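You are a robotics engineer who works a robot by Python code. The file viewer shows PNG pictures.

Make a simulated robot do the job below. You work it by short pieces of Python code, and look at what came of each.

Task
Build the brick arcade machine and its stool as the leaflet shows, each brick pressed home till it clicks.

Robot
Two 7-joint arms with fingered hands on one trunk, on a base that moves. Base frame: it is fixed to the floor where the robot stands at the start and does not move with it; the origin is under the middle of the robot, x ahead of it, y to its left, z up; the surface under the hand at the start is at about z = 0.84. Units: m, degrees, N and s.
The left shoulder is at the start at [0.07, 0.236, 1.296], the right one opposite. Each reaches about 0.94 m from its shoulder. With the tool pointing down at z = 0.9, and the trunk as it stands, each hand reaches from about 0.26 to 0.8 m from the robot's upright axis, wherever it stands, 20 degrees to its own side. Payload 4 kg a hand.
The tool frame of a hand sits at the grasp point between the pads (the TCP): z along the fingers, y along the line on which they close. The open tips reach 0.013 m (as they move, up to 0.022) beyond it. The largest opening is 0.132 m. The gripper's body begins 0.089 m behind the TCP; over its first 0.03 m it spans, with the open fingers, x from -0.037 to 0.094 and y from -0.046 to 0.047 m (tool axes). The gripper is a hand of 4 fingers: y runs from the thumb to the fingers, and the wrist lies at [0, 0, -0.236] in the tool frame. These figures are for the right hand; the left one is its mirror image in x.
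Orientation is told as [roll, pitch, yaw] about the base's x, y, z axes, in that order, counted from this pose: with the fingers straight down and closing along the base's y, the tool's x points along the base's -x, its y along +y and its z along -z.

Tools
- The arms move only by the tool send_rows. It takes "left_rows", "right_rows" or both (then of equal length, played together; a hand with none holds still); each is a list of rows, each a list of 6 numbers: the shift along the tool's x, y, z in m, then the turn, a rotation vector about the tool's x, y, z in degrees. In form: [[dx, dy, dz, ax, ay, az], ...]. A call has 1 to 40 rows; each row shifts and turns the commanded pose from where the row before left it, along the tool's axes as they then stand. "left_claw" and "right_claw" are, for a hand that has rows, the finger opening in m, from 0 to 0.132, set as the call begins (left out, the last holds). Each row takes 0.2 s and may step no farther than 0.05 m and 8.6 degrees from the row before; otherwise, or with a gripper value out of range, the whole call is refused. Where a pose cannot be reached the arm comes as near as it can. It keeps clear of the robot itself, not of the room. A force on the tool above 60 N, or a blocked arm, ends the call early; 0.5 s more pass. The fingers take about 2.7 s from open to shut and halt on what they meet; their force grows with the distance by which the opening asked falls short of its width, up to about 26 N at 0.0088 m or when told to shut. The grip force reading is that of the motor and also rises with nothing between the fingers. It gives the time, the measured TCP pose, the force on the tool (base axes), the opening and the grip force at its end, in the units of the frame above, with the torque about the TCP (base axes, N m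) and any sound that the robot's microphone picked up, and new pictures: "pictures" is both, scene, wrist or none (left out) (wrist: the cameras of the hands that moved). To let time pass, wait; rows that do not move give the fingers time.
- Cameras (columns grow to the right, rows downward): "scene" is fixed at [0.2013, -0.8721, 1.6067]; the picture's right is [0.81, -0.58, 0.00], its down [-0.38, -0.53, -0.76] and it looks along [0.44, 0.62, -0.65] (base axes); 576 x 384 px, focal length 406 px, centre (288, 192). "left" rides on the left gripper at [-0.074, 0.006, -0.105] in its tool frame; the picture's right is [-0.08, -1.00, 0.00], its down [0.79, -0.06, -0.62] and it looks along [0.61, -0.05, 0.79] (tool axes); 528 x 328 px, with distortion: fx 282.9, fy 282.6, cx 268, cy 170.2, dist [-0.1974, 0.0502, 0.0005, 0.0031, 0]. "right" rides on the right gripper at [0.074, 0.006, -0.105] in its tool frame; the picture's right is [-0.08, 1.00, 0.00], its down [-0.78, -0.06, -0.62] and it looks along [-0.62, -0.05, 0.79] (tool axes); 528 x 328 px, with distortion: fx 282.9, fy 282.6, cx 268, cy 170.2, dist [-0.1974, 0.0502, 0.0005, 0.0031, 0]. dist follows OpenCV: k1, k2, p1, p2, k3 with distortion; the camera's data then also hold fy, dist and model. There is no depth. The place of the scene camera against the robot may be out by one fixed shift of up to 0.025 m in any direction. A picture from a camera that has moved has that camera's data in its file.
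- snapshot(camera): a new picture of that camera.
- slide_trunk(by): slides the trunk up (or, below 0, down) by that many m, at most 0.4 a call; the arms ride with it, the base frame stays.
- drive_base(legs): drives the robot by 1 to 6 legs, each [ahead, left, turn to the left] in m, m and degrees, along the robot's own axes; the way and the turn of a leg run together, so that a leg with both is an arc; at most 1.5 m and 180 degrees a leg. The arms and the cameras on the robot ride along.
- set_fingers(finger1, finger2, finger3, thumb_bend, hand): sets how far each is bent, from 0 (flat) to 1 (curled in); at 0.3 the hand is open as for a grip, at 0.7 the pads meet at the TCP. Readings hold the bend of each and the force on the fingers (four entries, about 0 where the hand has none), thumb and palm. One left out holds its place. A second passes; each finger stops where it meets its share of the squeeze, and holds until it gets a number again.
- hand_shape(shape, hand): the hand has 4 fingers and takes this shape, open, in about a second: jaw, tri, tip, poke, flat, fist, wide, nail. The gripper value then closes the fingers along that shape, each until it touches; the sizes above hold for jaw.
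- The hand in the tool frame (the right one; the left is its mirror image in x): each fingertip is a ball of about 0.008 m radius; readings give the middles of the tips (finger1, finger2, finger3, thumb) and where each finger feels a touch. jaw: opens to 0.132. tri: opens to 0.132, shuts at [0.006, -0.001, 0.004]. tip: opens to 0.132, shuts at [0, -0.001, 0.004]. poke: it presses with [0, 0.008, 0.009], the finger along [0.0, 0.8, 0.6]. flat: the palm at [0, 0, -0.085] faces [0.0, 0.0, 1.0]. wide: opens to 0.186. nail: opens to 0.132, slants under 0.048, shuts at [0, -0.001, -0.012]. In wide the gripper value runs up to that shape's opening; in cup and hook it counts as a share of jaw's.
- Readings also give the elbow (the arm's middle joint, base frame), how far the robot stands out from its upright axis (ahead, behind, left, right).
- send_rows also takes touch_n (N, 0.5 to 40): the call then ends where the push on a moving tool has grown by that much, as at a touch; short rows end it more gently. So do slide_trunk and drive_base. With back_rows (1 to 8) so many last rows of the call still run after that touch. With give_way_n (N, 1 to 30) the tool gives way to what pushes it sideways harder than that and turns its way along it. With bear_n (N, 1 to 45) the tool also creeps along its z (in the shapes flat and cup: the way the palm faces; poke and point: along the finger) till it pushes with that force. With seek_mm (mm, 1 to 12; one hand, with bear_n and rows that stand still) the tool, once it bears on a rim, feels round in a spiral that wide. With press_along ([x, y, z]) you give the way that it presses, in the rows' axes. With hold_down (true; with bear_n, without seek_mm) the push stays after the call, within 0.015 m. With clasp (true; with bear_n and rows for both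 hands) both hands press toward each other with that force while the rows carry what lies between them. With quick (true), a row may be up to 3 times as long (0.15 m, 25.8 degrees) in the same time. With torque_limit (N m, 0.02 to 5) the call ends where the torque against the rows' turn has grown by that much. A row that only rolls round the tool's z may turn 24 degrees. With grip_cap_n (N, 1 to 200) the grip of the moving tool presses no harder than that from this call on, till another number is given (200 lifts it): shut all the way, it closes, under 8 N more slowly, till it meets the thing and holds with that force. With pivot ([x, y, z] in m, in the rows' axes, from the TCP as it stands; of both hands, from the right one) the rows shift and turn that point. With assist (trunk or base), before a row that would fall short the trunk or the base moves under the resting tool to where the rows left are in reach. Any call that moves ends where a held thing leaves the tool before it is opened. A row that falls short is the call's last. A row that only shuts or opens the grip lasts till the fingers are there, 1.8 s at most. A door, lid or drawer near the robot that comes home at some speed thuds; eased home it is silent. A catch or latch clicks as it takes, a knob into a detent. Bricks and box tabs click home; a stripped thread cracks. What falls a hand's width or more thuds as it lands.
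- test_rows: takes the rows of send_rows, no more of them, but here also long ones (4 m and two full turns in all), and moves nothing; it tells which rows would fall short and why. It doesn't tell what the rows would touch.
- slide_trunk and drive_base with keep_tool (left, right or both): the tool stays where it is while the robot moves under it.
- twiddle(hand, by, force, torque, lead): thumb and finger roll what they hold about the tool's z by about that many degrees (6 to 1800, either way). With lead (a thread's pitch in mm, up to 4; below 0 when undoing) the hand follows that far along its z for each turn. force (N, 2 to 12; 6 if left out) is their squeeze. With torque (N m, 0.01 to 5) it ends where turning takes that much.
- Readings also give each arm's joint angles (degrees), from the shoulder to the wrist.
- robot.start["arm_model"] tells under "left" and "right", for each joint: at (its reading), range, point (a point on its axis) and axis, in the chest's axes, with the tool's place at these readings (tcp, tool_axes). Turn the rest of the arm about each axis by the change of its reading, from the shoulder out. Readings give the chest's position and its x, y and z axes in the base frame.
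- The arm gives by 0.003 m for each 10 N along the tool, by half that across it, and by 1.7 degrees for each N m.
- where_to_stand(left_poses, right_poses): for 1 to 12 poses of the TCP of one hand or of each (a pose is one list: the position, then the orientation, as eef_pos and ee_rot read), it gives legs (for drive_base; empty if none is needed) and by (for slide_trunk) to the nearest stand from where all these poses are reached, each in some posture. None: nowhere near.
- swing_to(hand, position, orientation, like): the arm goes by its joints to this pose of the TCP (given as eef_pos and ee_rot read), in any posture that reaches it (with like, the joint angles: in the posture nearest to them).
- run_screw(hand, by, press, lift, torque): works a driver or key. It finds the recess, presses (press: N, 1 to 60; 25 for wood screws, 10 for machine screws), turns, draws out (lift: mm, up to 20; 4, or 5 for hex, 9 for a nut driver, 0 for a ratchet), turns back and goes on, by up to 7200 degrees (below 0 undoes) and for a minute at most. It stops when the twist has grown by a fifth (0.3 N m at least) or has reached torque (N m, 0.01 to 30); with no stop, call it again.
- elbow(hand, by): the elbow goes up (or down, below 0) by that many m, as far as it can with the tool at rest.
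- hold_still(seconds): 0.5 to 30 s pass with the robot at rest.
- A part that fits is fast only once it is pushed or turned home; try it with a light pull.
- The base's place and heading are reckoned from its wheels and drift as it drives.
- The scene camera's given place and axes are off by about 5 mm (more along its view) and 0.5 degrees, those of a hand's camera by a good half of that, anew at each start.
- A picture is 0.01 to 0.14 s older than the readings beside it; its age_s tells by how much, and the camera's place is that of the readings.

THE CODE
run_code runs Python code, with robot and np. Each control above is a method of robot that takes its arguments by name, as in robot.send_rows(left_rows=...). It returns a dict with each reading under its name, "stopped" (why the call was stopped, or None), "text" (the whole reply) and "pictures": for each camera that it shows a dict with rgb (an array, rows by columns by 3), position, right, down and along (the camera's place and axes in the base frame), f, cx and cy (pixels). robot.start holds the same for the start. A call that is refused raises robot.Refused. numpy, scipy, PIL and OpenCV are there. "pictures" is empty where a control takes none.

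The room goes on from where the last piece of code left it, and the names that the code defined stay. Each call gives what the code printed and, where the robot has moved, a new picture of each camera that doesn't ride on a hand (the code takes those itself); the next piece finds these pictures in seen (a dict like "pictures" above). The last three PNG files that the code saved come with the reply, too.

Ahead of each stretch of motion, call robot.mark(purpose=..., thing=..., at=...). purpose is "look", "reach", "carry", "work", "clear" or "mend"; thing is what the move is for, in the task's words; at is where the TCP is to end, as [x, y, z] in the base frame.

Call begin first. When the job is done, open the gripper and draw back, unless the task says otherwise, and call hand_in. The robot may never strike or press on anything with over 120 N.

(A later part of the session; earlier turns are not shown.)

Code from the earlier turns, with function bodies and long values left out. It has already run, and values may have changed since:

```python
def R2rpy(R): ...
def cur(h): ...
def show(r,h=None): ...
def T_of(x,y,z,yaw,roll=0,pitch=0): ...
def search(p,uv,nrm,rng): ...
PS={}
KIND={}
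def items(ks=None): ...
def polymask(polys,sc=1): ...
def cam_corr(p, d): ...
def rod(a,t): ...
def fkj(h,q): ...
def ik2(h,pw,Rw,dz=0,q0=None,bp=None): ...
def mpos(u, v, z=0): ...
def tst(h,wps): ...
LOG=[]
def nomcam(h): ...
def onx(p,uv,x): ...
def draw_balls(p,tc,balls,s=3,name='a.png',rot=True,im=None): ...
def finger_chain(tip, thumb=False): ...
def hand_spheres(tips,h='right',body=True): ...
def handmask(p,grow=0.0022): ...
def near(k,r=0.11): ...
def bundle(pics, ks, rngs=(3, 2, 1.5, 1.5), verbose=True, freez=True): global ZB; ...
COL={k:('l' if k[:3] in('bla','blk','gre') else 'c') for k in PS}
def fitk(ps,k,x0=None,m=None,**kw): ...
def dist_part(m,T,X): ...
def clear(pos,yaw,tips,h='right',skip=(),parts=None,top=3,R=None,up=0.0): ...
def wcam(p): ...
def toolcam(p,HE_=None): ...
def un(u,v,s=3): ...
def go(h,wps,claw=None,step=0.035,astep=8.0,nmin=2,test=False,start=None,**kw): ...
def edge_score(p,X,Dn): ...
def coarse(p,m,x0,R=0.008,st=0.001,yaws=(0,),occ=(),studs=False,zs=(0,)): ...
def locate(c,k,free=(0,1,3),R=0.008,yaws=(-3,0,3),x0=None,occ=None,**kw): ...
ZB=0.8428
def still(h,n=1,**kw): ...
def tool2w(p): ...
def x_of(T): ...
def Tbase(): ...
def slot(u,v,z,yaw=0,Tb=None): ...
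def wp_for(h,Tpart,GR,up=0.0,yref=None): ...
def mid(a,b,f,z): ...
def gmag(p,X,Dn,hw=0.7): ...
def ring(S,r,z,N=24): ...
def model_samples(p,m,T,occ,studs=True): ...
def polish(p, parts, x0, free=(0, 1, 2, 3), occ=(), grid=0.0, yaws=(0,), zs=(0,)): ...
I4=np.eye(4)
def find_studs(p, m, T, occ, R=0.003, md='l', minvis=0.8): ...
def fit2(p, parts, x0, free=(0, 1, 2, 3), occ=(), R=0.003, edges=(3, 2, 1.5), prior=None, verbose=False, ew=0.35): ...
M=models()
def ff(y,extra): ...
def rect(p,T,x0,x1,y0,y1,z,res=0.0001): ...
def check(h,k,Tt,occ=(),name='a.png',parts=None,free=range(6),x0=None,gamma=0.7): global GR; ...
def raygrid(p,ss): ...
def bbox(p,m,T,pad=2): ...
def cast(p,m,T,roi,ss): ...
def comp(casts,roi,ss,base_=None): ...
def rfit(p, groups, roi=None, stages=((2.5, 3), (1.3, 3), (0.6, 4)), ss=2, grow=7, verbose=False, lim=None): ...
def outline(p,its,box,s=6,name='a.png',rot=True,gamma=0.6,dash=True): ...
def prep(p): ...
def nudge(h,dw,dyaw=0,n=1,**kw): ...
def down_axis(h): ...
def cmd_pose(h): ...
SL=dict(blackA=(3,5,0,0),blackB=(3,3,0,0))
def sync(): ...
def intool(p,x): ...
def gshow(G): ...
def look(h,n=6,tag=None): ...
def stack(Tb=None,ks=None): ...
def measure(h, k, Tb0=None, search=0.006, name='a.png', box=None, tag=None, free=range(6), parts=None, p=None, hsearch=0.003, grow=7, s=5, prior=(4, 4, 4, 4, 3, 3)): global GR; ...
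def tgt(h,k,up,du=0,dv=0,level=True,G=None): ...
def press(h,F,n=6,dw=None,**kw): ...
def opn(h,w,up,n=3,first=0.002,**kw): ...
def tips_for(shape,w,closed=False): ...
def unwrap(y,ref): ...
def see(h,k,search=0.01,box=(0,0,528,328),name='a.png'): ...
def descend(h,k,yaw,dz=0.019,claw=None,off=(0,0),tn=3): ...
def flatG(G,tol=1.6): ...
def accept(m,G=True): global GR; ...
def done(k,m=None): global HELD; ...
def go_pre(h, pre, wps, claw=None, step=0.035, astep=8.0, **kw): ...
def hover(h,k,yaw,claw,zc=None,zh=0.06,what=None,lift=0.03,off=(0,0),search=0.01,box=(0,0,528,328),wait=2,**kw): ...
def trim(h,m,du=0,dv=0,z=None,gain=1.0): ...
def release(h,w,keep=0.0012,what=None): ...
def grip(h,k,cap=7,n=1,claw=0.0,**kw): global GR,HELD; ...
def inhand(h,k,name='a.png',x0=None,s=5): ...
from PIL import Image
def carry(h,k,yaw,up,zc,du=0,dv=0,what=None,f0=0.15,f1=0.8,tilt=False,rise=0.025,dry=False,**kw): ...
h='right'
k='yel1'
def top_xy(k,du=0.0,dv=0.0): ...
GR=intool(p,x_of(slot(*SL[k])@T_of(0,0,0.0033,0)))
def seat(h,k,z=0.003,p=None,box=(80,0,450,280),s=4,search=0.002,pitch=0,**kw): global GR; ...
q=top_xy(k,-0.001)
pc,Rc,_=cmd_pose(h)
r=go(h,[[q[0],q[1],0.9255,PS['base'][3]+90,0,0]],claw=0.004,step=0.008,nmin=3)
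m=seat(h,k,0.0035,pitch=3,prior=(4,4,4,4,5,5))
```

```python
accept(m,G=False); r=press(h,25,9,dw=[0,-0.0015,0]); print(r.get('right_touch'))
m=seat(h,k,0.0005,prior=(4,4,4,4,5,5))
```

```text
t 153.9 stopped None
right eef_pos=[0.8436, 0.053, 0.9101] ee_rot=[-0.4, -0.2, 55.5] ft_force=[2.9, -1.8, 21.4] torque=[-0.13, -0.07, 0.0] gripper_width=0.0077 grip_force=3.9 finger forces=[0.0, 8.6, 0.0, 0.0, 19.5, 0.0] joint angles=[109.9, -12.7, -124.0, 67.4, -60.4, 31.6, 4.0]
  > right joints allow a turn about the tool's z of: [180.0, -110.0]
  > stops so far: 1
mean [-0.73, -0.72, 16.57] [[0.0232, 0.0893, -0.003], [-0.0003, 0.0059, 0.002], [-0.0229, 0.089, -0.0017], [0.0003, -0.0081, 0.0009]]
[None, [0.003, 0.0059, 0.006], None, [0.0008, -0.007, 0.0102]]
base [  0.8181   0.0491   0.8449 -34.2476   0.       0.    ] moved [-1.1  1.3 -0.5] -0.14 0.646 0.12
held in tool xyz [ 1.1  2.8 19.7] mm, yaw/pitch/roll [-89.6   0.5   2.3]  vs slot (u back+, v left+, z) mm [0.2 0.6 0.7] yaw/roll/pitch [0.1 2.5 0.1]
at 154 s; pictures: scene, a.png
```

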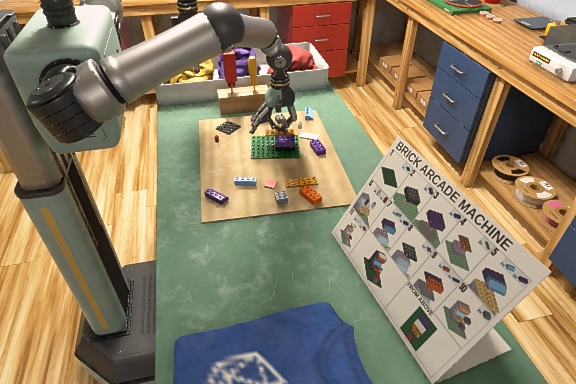

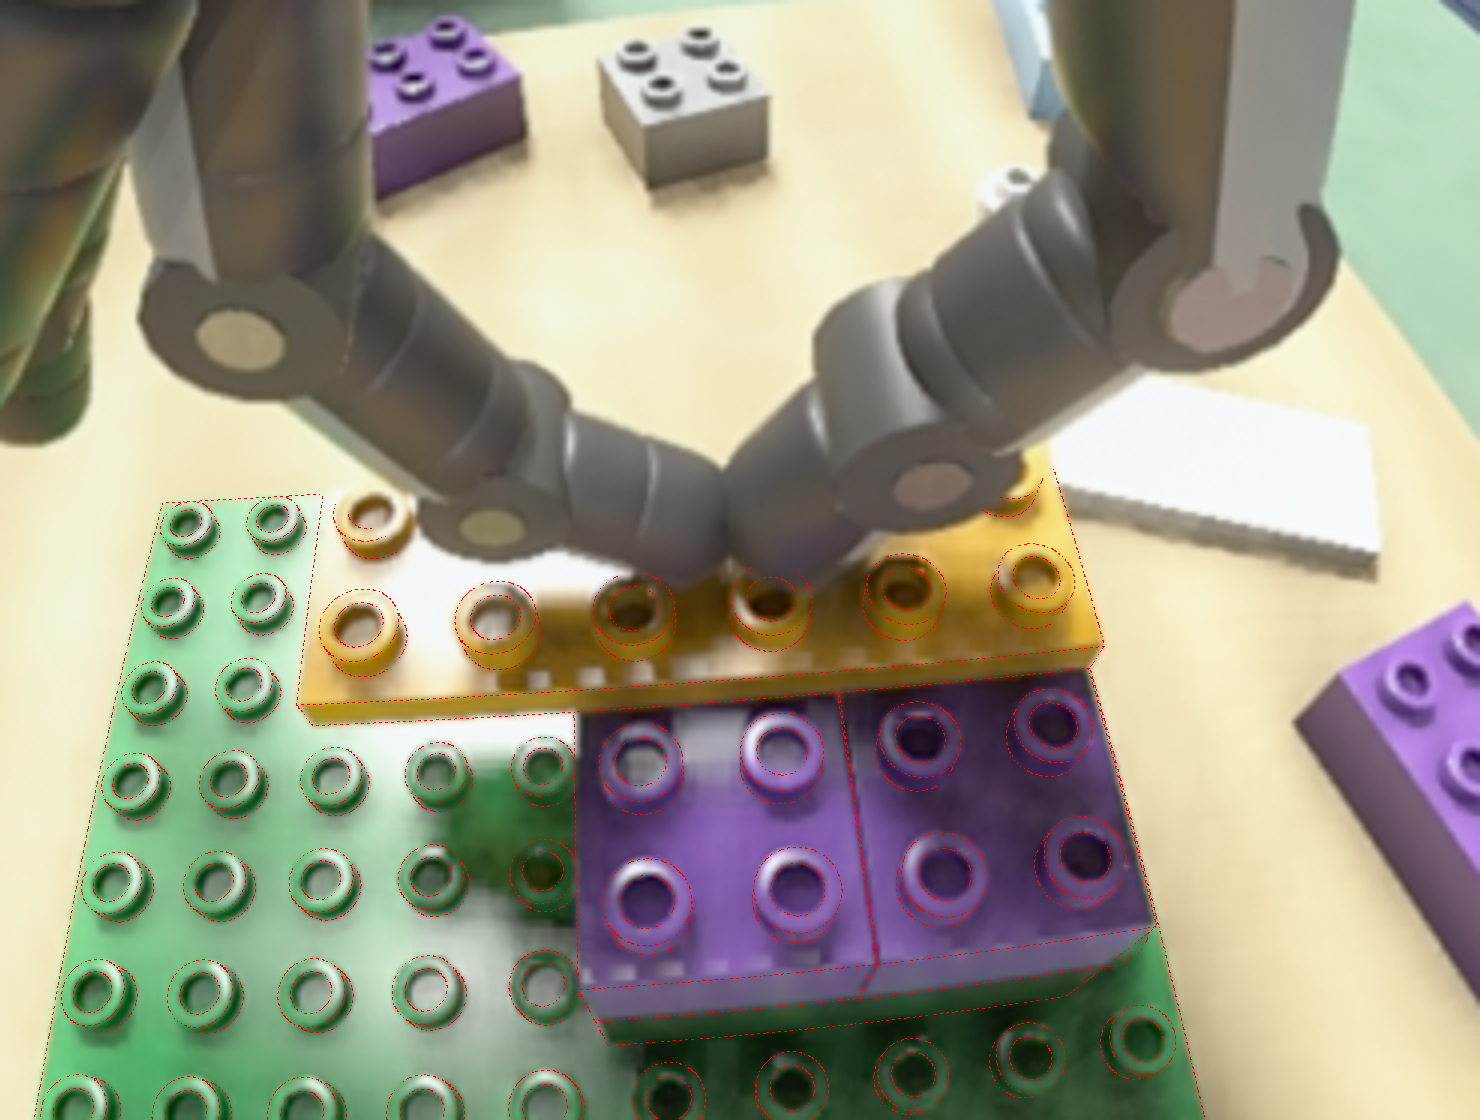

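```python
print(r['text'][-300:])
r=press(h,32,6); print(r.get('right_touch'))
m=seat(h,k,0.0003,prior=(4,4,4,4,5,5))
```

```text
z of: [180.0, -110.0]
trunk travel left (down, up): [-0.698, 0.242]
robot x, y, heading: [0.2875, 0.1875, -23.4]
stands out: [0.623, 0.288, 0.606, 0.303]
chest position: [0.2907, 0.1917, 1.217]
chest axes: [[0.9183, -0.396, -0.0015], [0.3959, 0.9183, -0.0014], [0.0019, 0.0006, 1.0]]
stops so far: 1
t 155.2 stopped None
right eef_pos=[0.8444, 0.0514, 0.9097] ee_rot=[-0.6, -0.2, 55.3] ft_force=[0.6, -4.0, 33.5] torque=[-0.12, -0.01, -0.02] gripper_width=0.0091 grip_force=4.4 finger forces=[0.0, 17.3, 0.0, 0.1, 27.5, 0.1] joint angles=[109.6, -12.9, -124.2, 66.8, -60.3, 31.6, 3.8]
  > right joints allow a turn about the tool's z of: [180.0, -110.0]
  > heard: click
  > stops so far: 1
mean [2.16, -2.67, 29.72] [[0.0224, 0.0885, -0.0011], [-0.0001, 0.006, 0.001], [-0.0229, 0.0853, -0.001], [0.0003, -0.0081, 0.0009]]
[None, [0.0017, 0.0074, 0.006], None, [0.0019, -0.0062, 0.0083]]
base [  0.8182   0.0479   0.8454 -34.294    0.       0.    ] moved [-1.   0.1 -0. ] -0.18 0.65 0.23
held in tool xyz [ 1.3  3.8 19.2] mm, yaw/pitch/roll [-89.5   1.4   0.8]  vs slot (u back+, v left+, z) mm [0.1 0.4 0.2] yaw/roll/pitch [0.1 1.  0.8]
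at 155 s; pictures: scene, a.png
```

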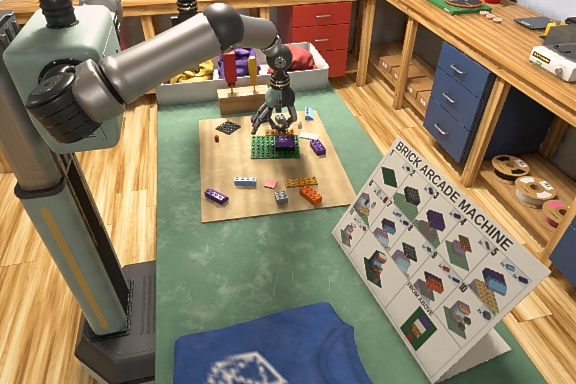

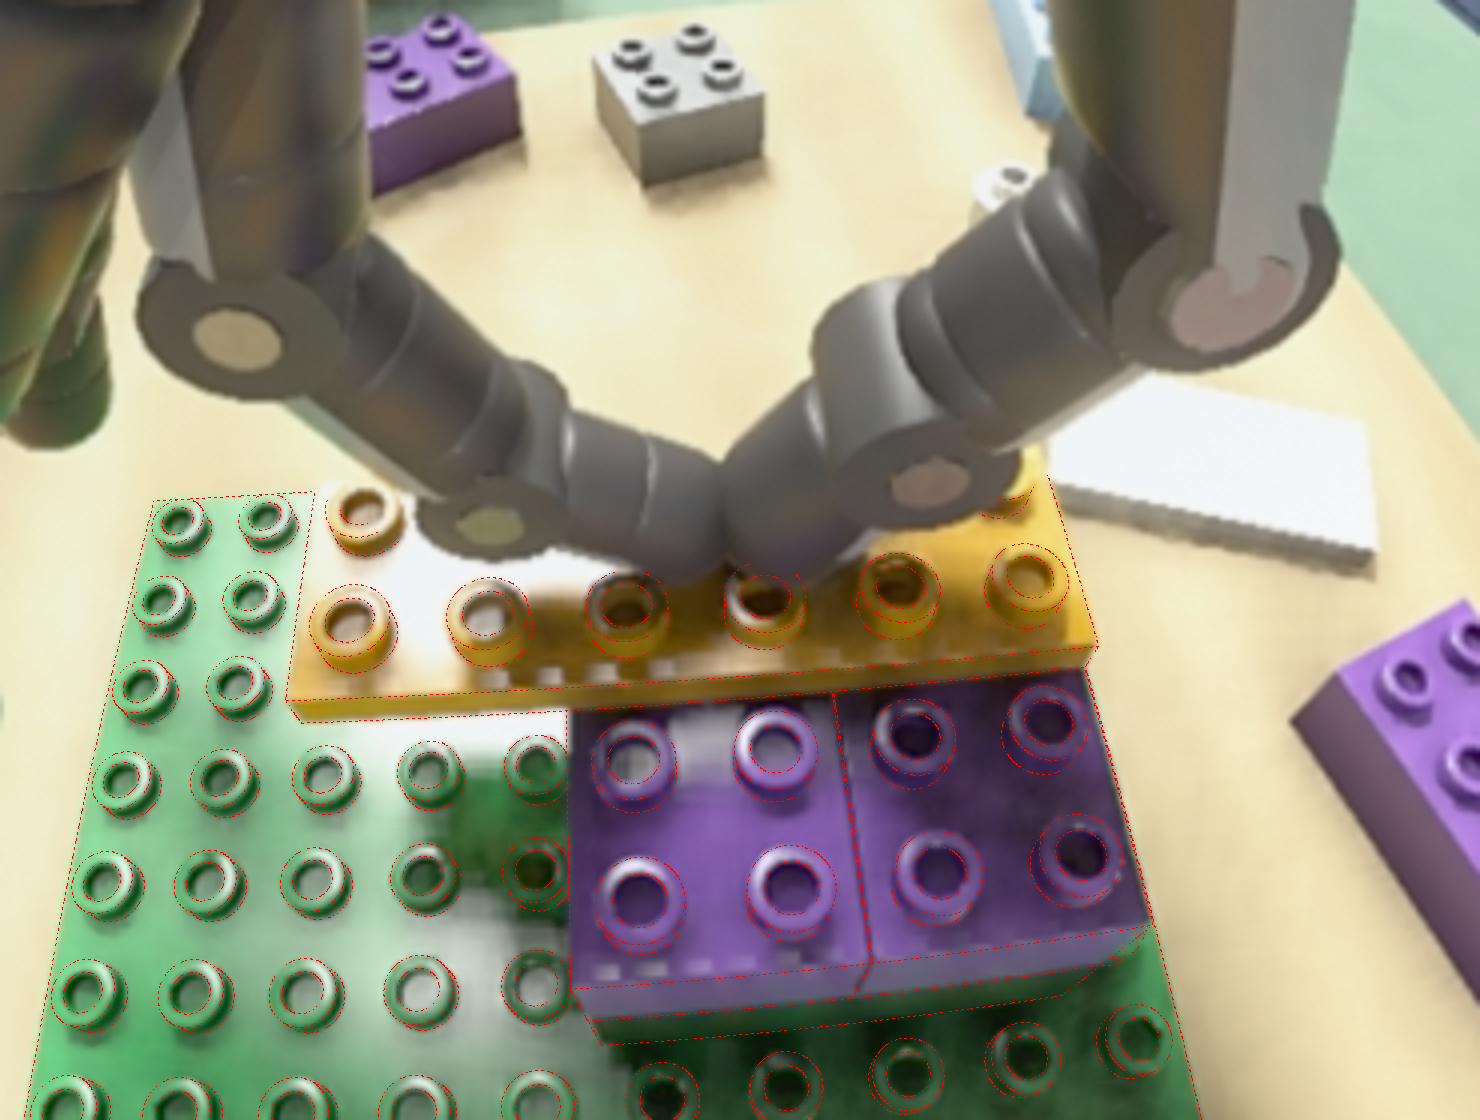

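```python
done(k,m)
idx=[i for i,p in enumerate(LOG) if p['tag'] and 'yel1' in p['tag']]
for i in range(idx[0],len(LOG)):
    p=LOG[i]; print(i,p['tag'],p['tcp'],p['rot'],p['tips'][1],p['tips'][3],p['tips'][0])
sel=list(range(idx[0]+1,min(idx[0]+7,len(LOG))))
im=Image.new('RGB',(1500,330*((len(sel)+1)//2)))
for j,i in enumerate(sel):
    im.paste(Image.fromarray(LOG[i]['rgb'][::-1,::-1][130:240,140:390]).resize((750,330),Image.BICUBIC),(750*(j%2),330*(j//2)))
im.save('a.png')
```

```text
39 see yel1 [ 0.7518 -0.066   0.8917] [  -0.3   -0.2 -110.9] [0.0002 0.0619 0.0046] [-0.0002 -0.0629  0.0033] [ 0.0223  0.1032 -0.0129]
40 see yel1 [ 0.7546 -0.0645  0.862 ] [   0.2   -0.1 -112.5] [0.0002 0.0619 0.0046] [-0.0002 -0.0629  0.0033] [ 0.0223  0.1032 -0.0129]
41 gripped yel1 [ 0.7561 -0.0629  0.8596] [   0.1   -0.1 -112.5] [0.0003 0.056  0.005 ] [ 0.0001 -0.0577  0.0035] [ 0.0223  0.1032 -0.0129]
42 gripped yel1 [ 0.7543 -0.0629  0.8619] [   0.3   -0.1 -112.5] [0.0009 0.0435 0.0049] [ 0.0009 -0.0506  0.0042] [ 0.0226  0.0972 -0.0085]
43 in hand yel1 [ 0.7554 -0.0654  0.8746] [   0.2   -0.1 -112.5] [0.0003 0.039  0.0046] [-0.0001 -0.0476  0.0041] [ 0.0227  0.0908 -0.0025]
44 in hand yel1 [ 0.7555 -0.0654  0.8746] [   0.2   -0.1 -112.5] [0.0003 0.039  0.0046] [-0.0001 -0.0476  0.0041] [ 0.0236  0.0897 -0.0023]
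45 None [0.8199 0.0671 0.9265] [-3.6 -1.1 57.6] [0.0003 0.039  0.0046] [-0.0001 -0.0476  0.0041] [ 0.0236  0.0897 -0.0023]
46 None [0.8215 0.065  0.9176] [-3.8 -1.1 58.2] [0.0003 0.039  0.0046] [-0.0001 -0.0476  0.0041] [ 0.0236  0.0897 -0.0023]
47 None [0.8224 0.0665 0.9136] [-3.9 -1.  58. ] [0.0003 0.039  0.0046] [-0.0001 -0.0476  0.0041] [ 0.0236  0.0897 -0.0023]
48 None [0.8224 0.064  0.9116] [-4.  -0.9 58.2] [0.     0.0559 0.0064] [ 0.0001 -0.0601  0.0037] [ 0.0226  0.1007 -0.0115]
49 None [0.8553 0.0428 0.9249] [-0.1 -0.1 55.9] [0.     0.014  0.0045] [ 0.0006 -0.0196  0.0033] [ 0.0229  0.1003 -0.0106]
50 None [0.8582 0.0428 0.9152] [-1.3 -0.3 55.7] [0.0002 0.0181 0.0064] [ 0.     -0.0178  0.0035] [ 0.0226  0.1031 -0.0117]
51 None [0.8427 0.0542 0.9262] [ 0.1  0.1 56.1] [0.0004 0.0088 0.0047] [-0.0004 -0.0122  0.004 ] [ 0.0224  0.1004 -0.0092]
52 None [0.8436 0.053  0.9101] [-0.4 -0.2 55.5] [-0.0003  0.0059  0.002 ] [ 0.0003 -0.0081  0.0009] [ 0.0232  0.0893 -0.003 ]
53 None [0.8444 0.0514 0.9097] [-0.6 -0.2 55.3] [-0.0001  0.006   0.001 ] [ 0.0003 -0.0081  0.0009] [ 0.0224  0.0885 -0.0011]
at 155 s; pictures: a.png
```

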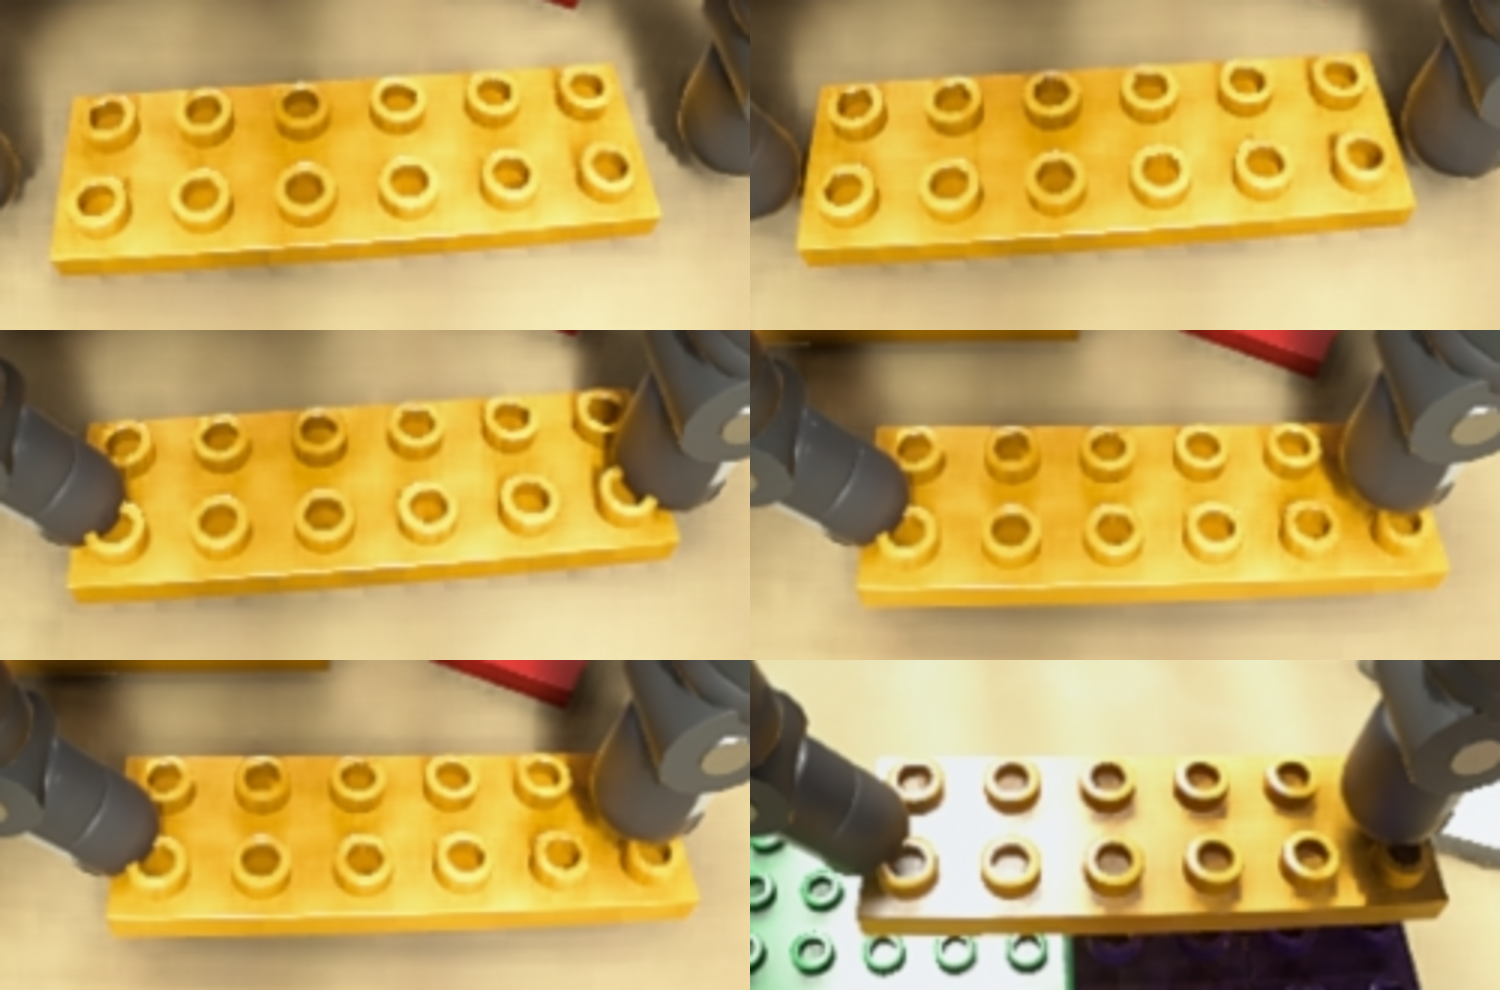

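```python
def liftoff(h,dz=0.012,what='let go',n=2):
    p=cur(h)[0]; pc=cmd_pose(h)[0]
    robot.mark(purpose='clear',thing=what,at=[float(p[0]),float(p[1]),float(p[2]+dz)])
    r=nudge(h,[0,0,p[2]+dz-pc[2]],n=n); show(r,h); return r
liftoff(h,0.012,'yellow 2x6 plate (left)')
k='yel2'
print(clear(np.r_[PS[k][:2],ZB+0.016],63,tips_for('tip',0.112),skip=(k,)))
p=hover(h,k,63,0.112,zh=0.05,what='yellow 2x6 plate (right)',lift=0.012,zc=0.94,wait=0)
```

```text
t 156.4 stopped stopped in row 2 (right hand): the held thing left the tool; the commanded pose is now the measured one
right eef_pos=[0.8403, 0.0549, 0.9203] ee_rot=[0.1, 0.1, 55.8] ft_force=[0.5, -0.5, 0.0] torque=[0.03, -0.04, 0.02] gripper_width=0.0049 grip_force=0.1 finger forces=[0.0, 0.0, 0.0, 0.0, 0.0, 0.0] joint angles=[111.1, -12.3, -123.0, 68.1, -61.5, 32.7, 3.6]
  > right joints allow a turn about the tool's z of: [180.0, -110.0]
  > stops so far: 1
  > stopped in row 2 (right hand): the held thing left the tool; the commanded pose is now the measured one
[(np.float64(0.6), 'redt', 1, 2), (np.float64(18.0), 'blue14', 2, 2), (np.float64(26.1), 'grey1', 0, 2)]
t 158.6 stopped None
right eef_pos=[0.7689, -0.1452, 0.8922] ee_rot=[-0.1, 0.0, 62.8] ft_force=[0.1, 0.4, 0.2] torque=[-0.03, 0.0, 0.04] gripper_width=0.1112 grip_force=0.0 finger forces=[0.0, 0.1, 0.0, 0.0, 0.0, 0.1] joint angles=[111.7, 17.2, -127.1, 89.8, -59.6, 20.6, -14.7]
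  > right joints allow a turn about the tool's z of: [190.0, -160.0]
  > stops so far: 1
yel2 edge [  0.7722  -0.1509   0.8428 -26.8958] render [  0.7723  -0.1509   0.8427 -27.3115] moved [ 0.9 -4.6 -0.1] 0.703 0.03
    in tool xyz [ 3.6 -5.5 49.5] mm, yaw/pitch/roll [-90.1   0.1  -0. ]
at 159 s; pictures: scene, a.png
```

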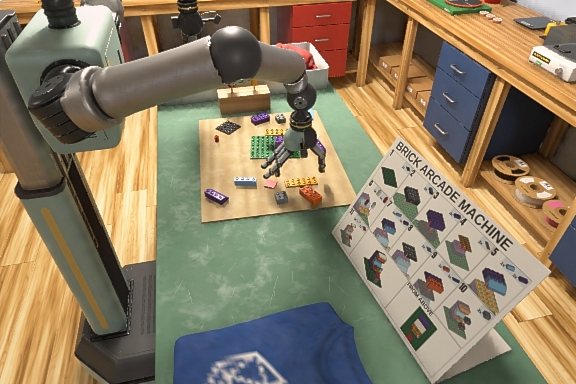

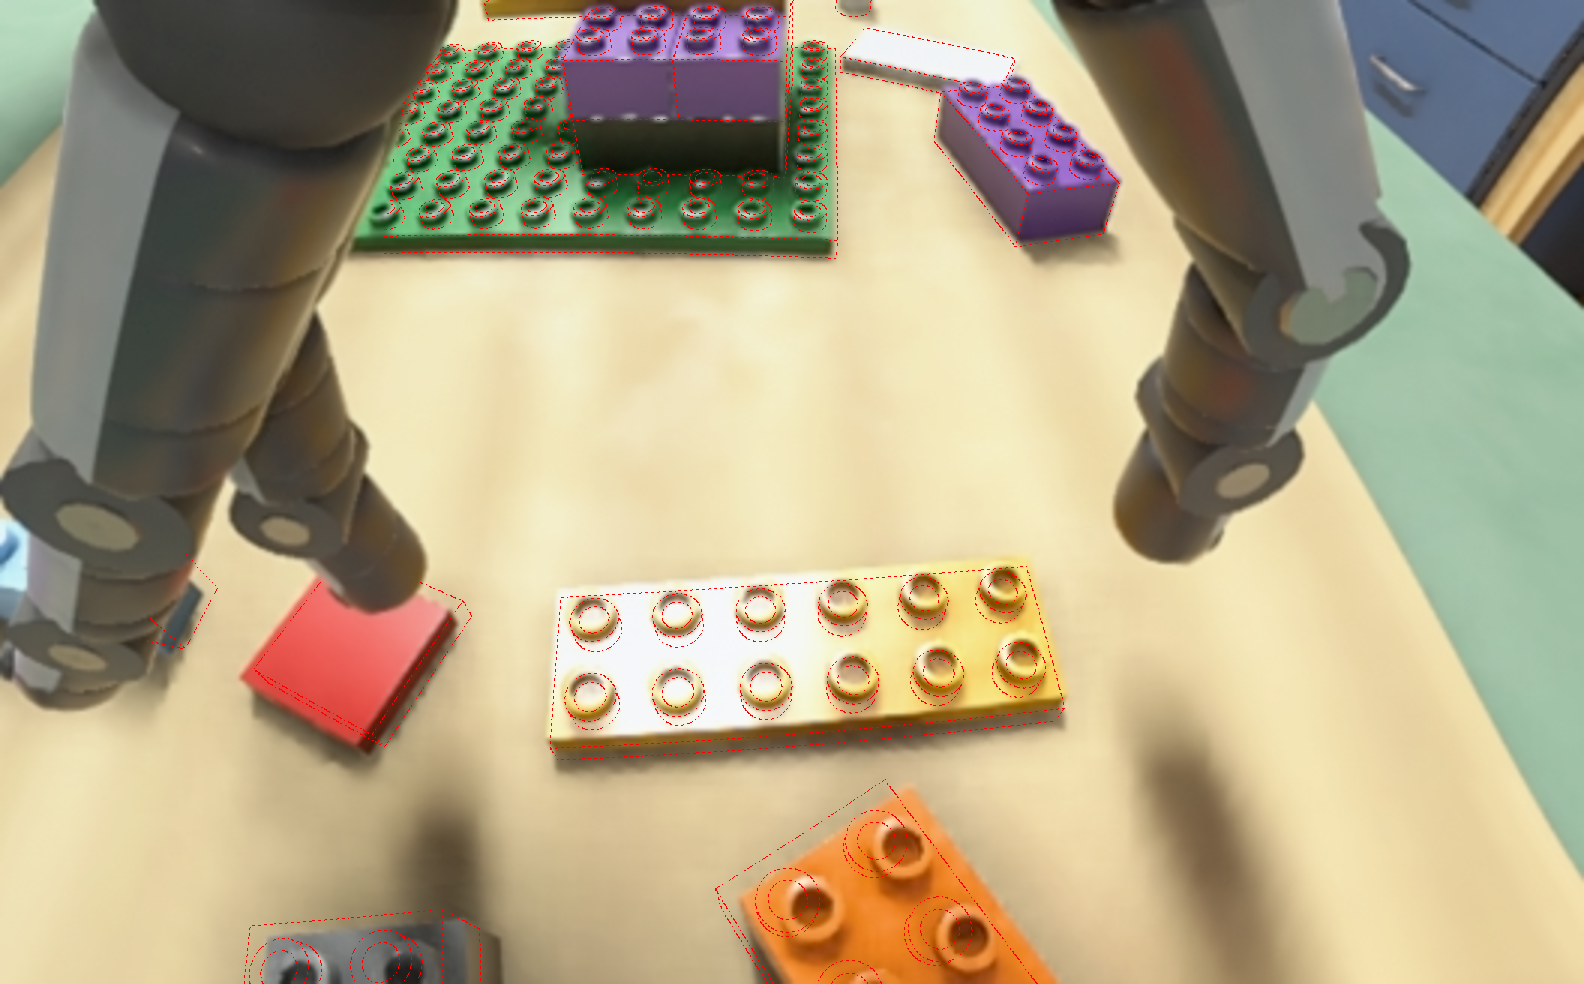

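```python
def refit(p,k,search=0.005,yaws=(-3,0,3),zp=0.7,upd_=True,edge=True):
    c=wcam(p); m=M[KIND[k]]; x=PS[k]
    if edge: x=polish(c,[(m,I4,COL[k])],PS[k],free=(0,1,3),occ=near(k),grid=search,yaws=(0,) if m['rnd'] else yaws)[0]
    X,info=rfit(c,[dict(x=x,free=(0,1,2) if m['rnd'] else (0,1,2,3),parts=[(m,I4)],prior=[10,10,zp,6,3,3])],stages=((2.5,3),(1.5,3),(0.7,3)),grow=4); x2=X[0]
    print(k,'edge',x[:4],'render',x2[:4],'moved',np.round((x2-PS[k])[:3]*1000,1),info['rel'],info['last'],'|',gshow(intool(p,x2)))
    if upd_: PS[k]=x2
    return x2
PS['yel2'][:2]+=[0.0007,0.0014]
refit(p,'yel2',edge=False); refit(p,'redt',0.006); refit(p,'orange',0.008)
outline(wcam(p),items(['yel2','redt','orange']),(160,0,460,160),5,'a.png',gamma=1.3)
```

```text
yel2 edge [  0.773   -0.1495   0.8427 -27.3115] render [  0.7725  -0.1504   0.8458 -27.2284] moved [-0.5 -0.9  3.1] 0.472 0.08 | in tool xyz [ 3.  -5.5 46.4] mm, yaw/pitch/roll [-90.    0.1  -0. ]
redt edge [  0.6935  -0.1025   0.8428 -54.1824] render [  0.6932  -0.1038   0.8439 -54.1136] moved [-3.6 -2.   1.1] 0.637 0.22 | in tool xyz [-2.2 86.3 48.1] mm, yaw/pitch/roll [-116.9    0.1   -0. ]
orange edge [  0.7547  -0.2174   0.8428 -88.9237] render [  0.7545  -0.2175   0.8439 -88.7877] moved [ 2.4 -3.3  1.1] 0.536 0.14 | in tool xyz [ 70.8 -20.2  48.3] mm, yaw/pitch/roll [-151.6    0.    -0.1]
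at 159 s; pictures: a.png
```

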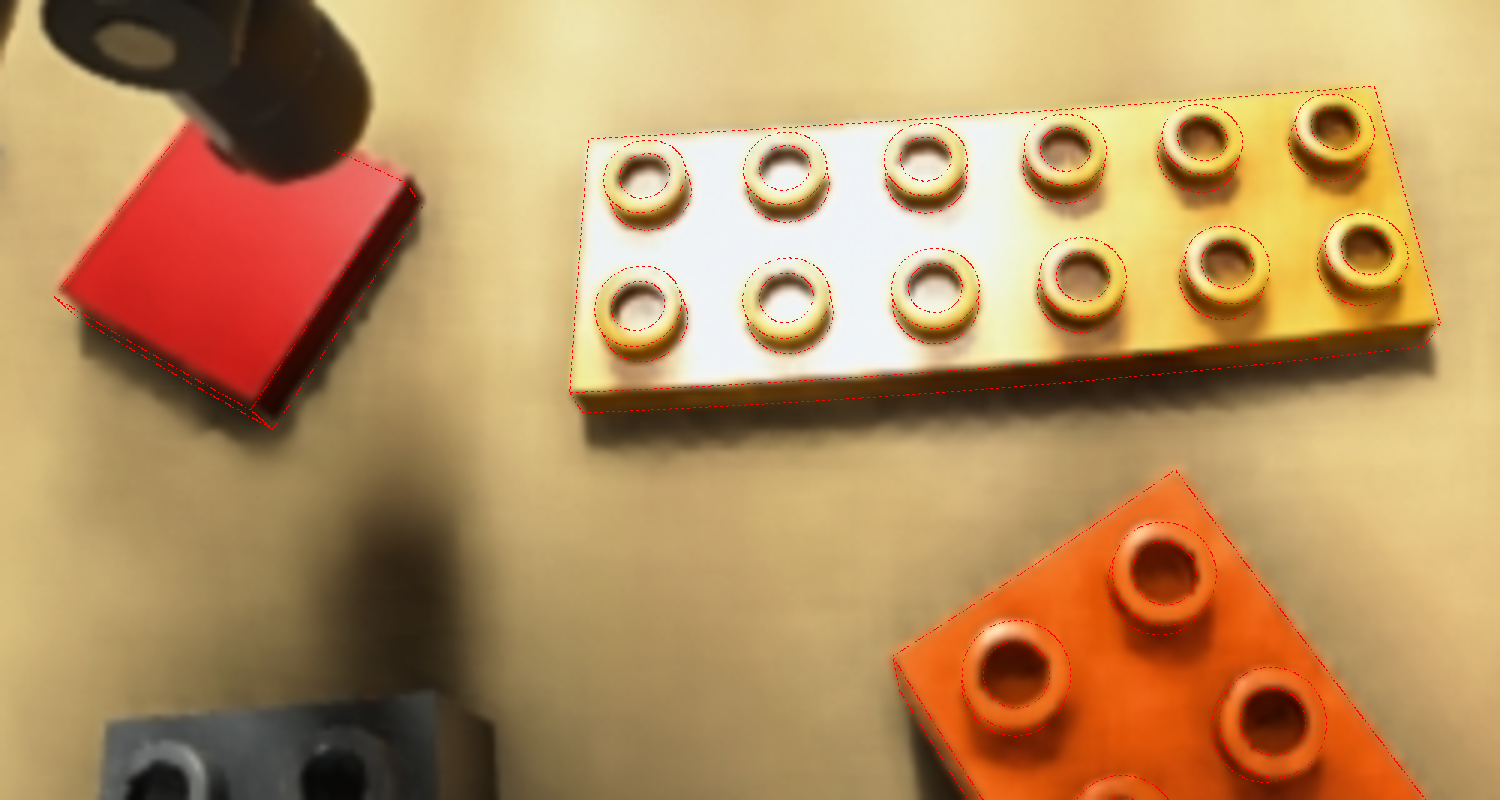

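```python
pos=np.r_[PS[k][:2],PS[k][2]+0.015]
print(clear(pos,62.8,tips_for('tip',0.107),top=4), clear(pos,62.8,np.array([[.023,.09,-.002],[0,.04,.005],[-.023,.09,-.002],[0,-.048,.004]]),skip=(k,)))
r,p,G=descend(h,k,62.8,dz=0.0155,claw=0.107,tn=2)
```

```text
[(np.float64(5.6), 'yel2', 1, 2), (np.float64(7.0), 'redt', 1, 2), (np.float64(21.6), 'blue14', 2, 2), (np.float64(23.4), 'grey1', 0, 2)] [(np.float64(4.5), 'redt', 2, 2), (np.float64(18.8), 'grey1', 0, 2), (np.float64(32.3), 'blue14', 2, 2)]
t 160.3 stopped None
right eef_pos=[0.7761, -0.1508, 0.862] ee_rot=[0.3, 0.0, 63.1] ft_force=[0.2, -0.1, -0.1] torque=[0.01, -0.01, 0.01] gripper_width=0.1076 grip_force=0.0 finger forces=[0.0, 0.1, 0.0, 0.0, 0.0, 0.0] joint angles=[107.5, 16.4, -127.3, 86.1, -58.9, 18.9, -17.1]
  > right joints allow a turn about the tool's z of: [200.0, -160.0]
  > stops so far: 1
yel2 edge [  0.7738  -0.1495   0.8458 -26.9446] render [  0.7735  -0.15     0.8468 -27.064 ] moved [1.1 0.5 1. ] 0.492 0.04
    in tool xyz [ 0.4  2.6 15.2] mm, yaw/pitch/roll [-90.2  -0.3   0. ]
at 160 s; pictures: scene, b.png
```

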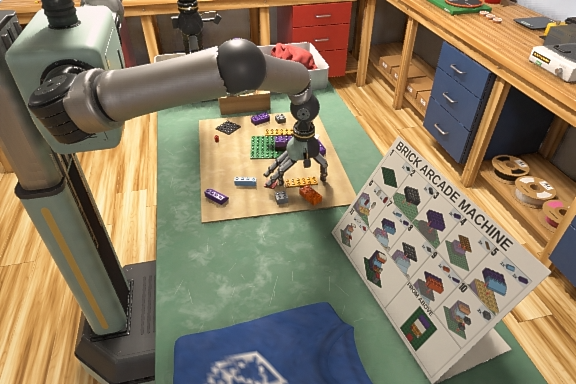

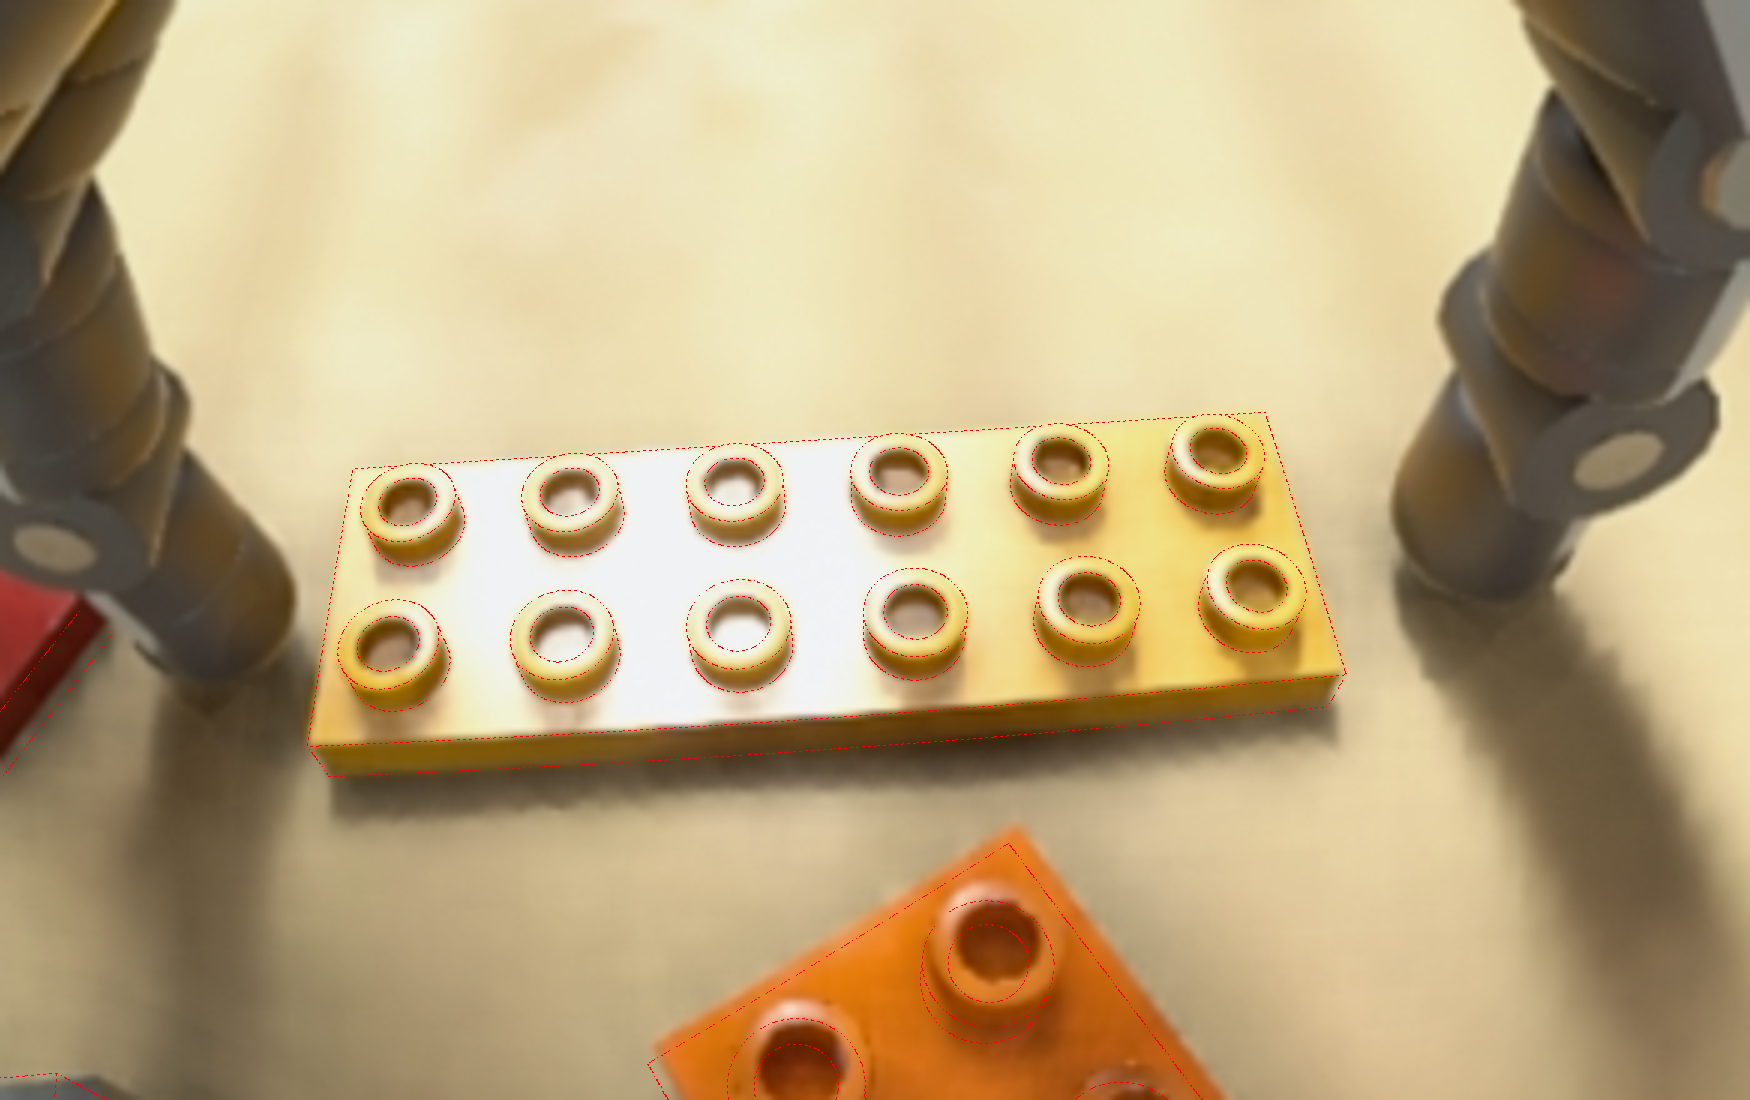

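```python
r=grip(h,k,cap=4,n=8,bear_n=3)
```

```text
t 163.2 stopped None
right eef_pos=[0.7769, -0.1506, 0.8604] ee_rot=[0.3, 0.0, 63.1] ft_force=[-1.5, 0.6, 4.8] torque=[0.05, 0.09, -0.01] gripper_width=0.0847 grip_force=3.6 finger forces=[0.0, 4.2, 0.0, 0.0, 2.6, 0.0] joint angles=[107.5, 16.3, -127.3, 85.8, -59.0, 19.0, -17.2]
  > right joints allow a turn about the tool's z of: [200.0, -160.0]
  > stops so far: 1
[[0.0232, 0.0934, -0.0037], [0.0004, 0.0498, 0.0045], [-0.0236, 0.0873, -0.0011], [-0.0005, -0.0551, 0.0024]] [None, [-0.0003, 0.0463, 0.0092], None, [-0.0002, -0.0501, 0.009]]
gripped in tool xyz [ 0.9 -2.1 16.1] mm, yaw/pitch/roll [-90.2  -0.3   0. ] 0.503
at 163 s; pictures: scene, b.png
```

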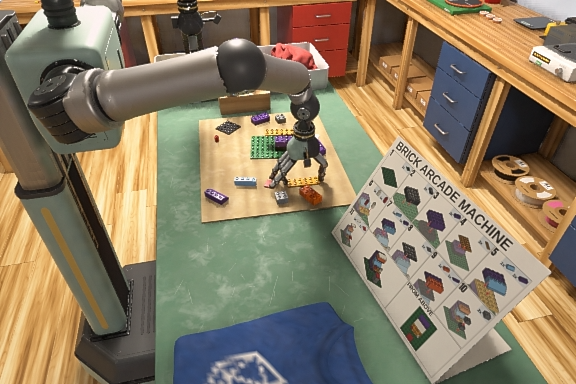

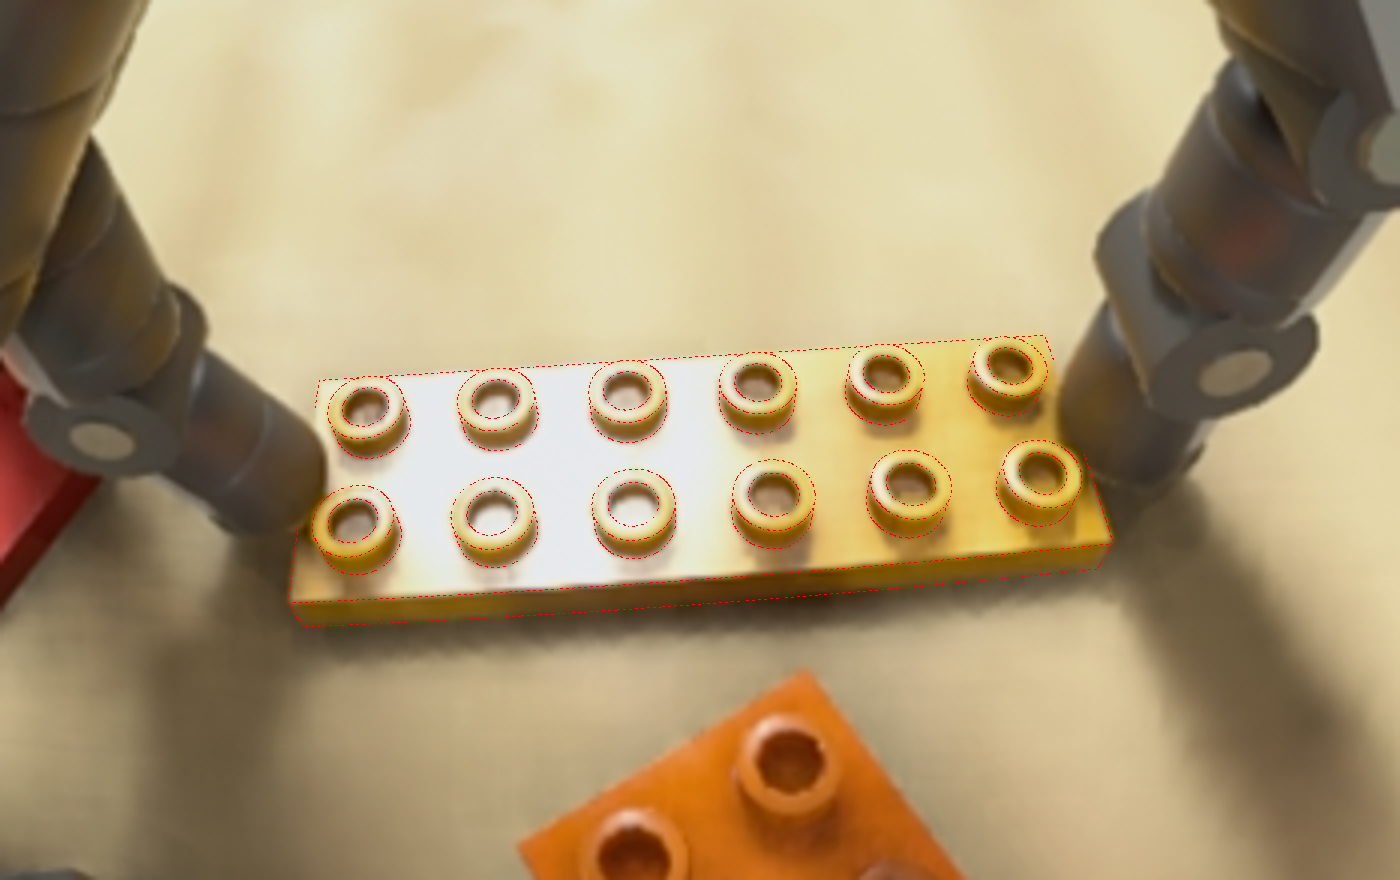

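```python
w=top_xy(k); robot.mark(purpose='carry',thing='yellow 2x6 plate (right)',at=[float(w[0]),float(w[1]),float(w[2]+0.021)])
r=nudge(h,[0,0,0.015],n=3); show(r,h); print(r[h+'_fingertips'],r.get(h+'_touch'))
p,G=inhand(h,k,s=4)
```

```text
t 164.4 stopped stopped in row 3 (right hand): the held thing left the tool; the commanded pose is now the measured one
right eef_pos=[0.7755, -0.1511, 0.8716] ee_rot=[0.2, 0.0, 63.1] ft_force=[0.3, -0.3, -0.1] torque=[-0.01, 0.04, -0.03] gripper_width=0.0622 grip_force=0.1 finger forces=[0.0, 0.0, 0.0, 0.1, 0.0, 0.1] joint angles=[108.6, 16.7, -126.7, 86.5, -59.8, 19.5, -17.2]
  > right joints allow a turn about the tool's z of: [200.0, -160.0]
  > stops so far: 1
  > stopped in row 3 (right hand): the held thing left the tool; the commanded pose is now the measured one
[[0.0227, 0.0993, -0.0094], [-0.0003, 0.0344, 0.0057], [-0.023, 0.1008, -0.0113], [-0.0003, -0.0448, 0.0043]] None
in hand in tool xyz [ 2.5 -3.5 26.6] mm, yaw/pitch/roll [-90.2  -0.4  -4.7] 0.901 0.24 z over board 0.0021
at 167 s; pictures: scene, a.png
```

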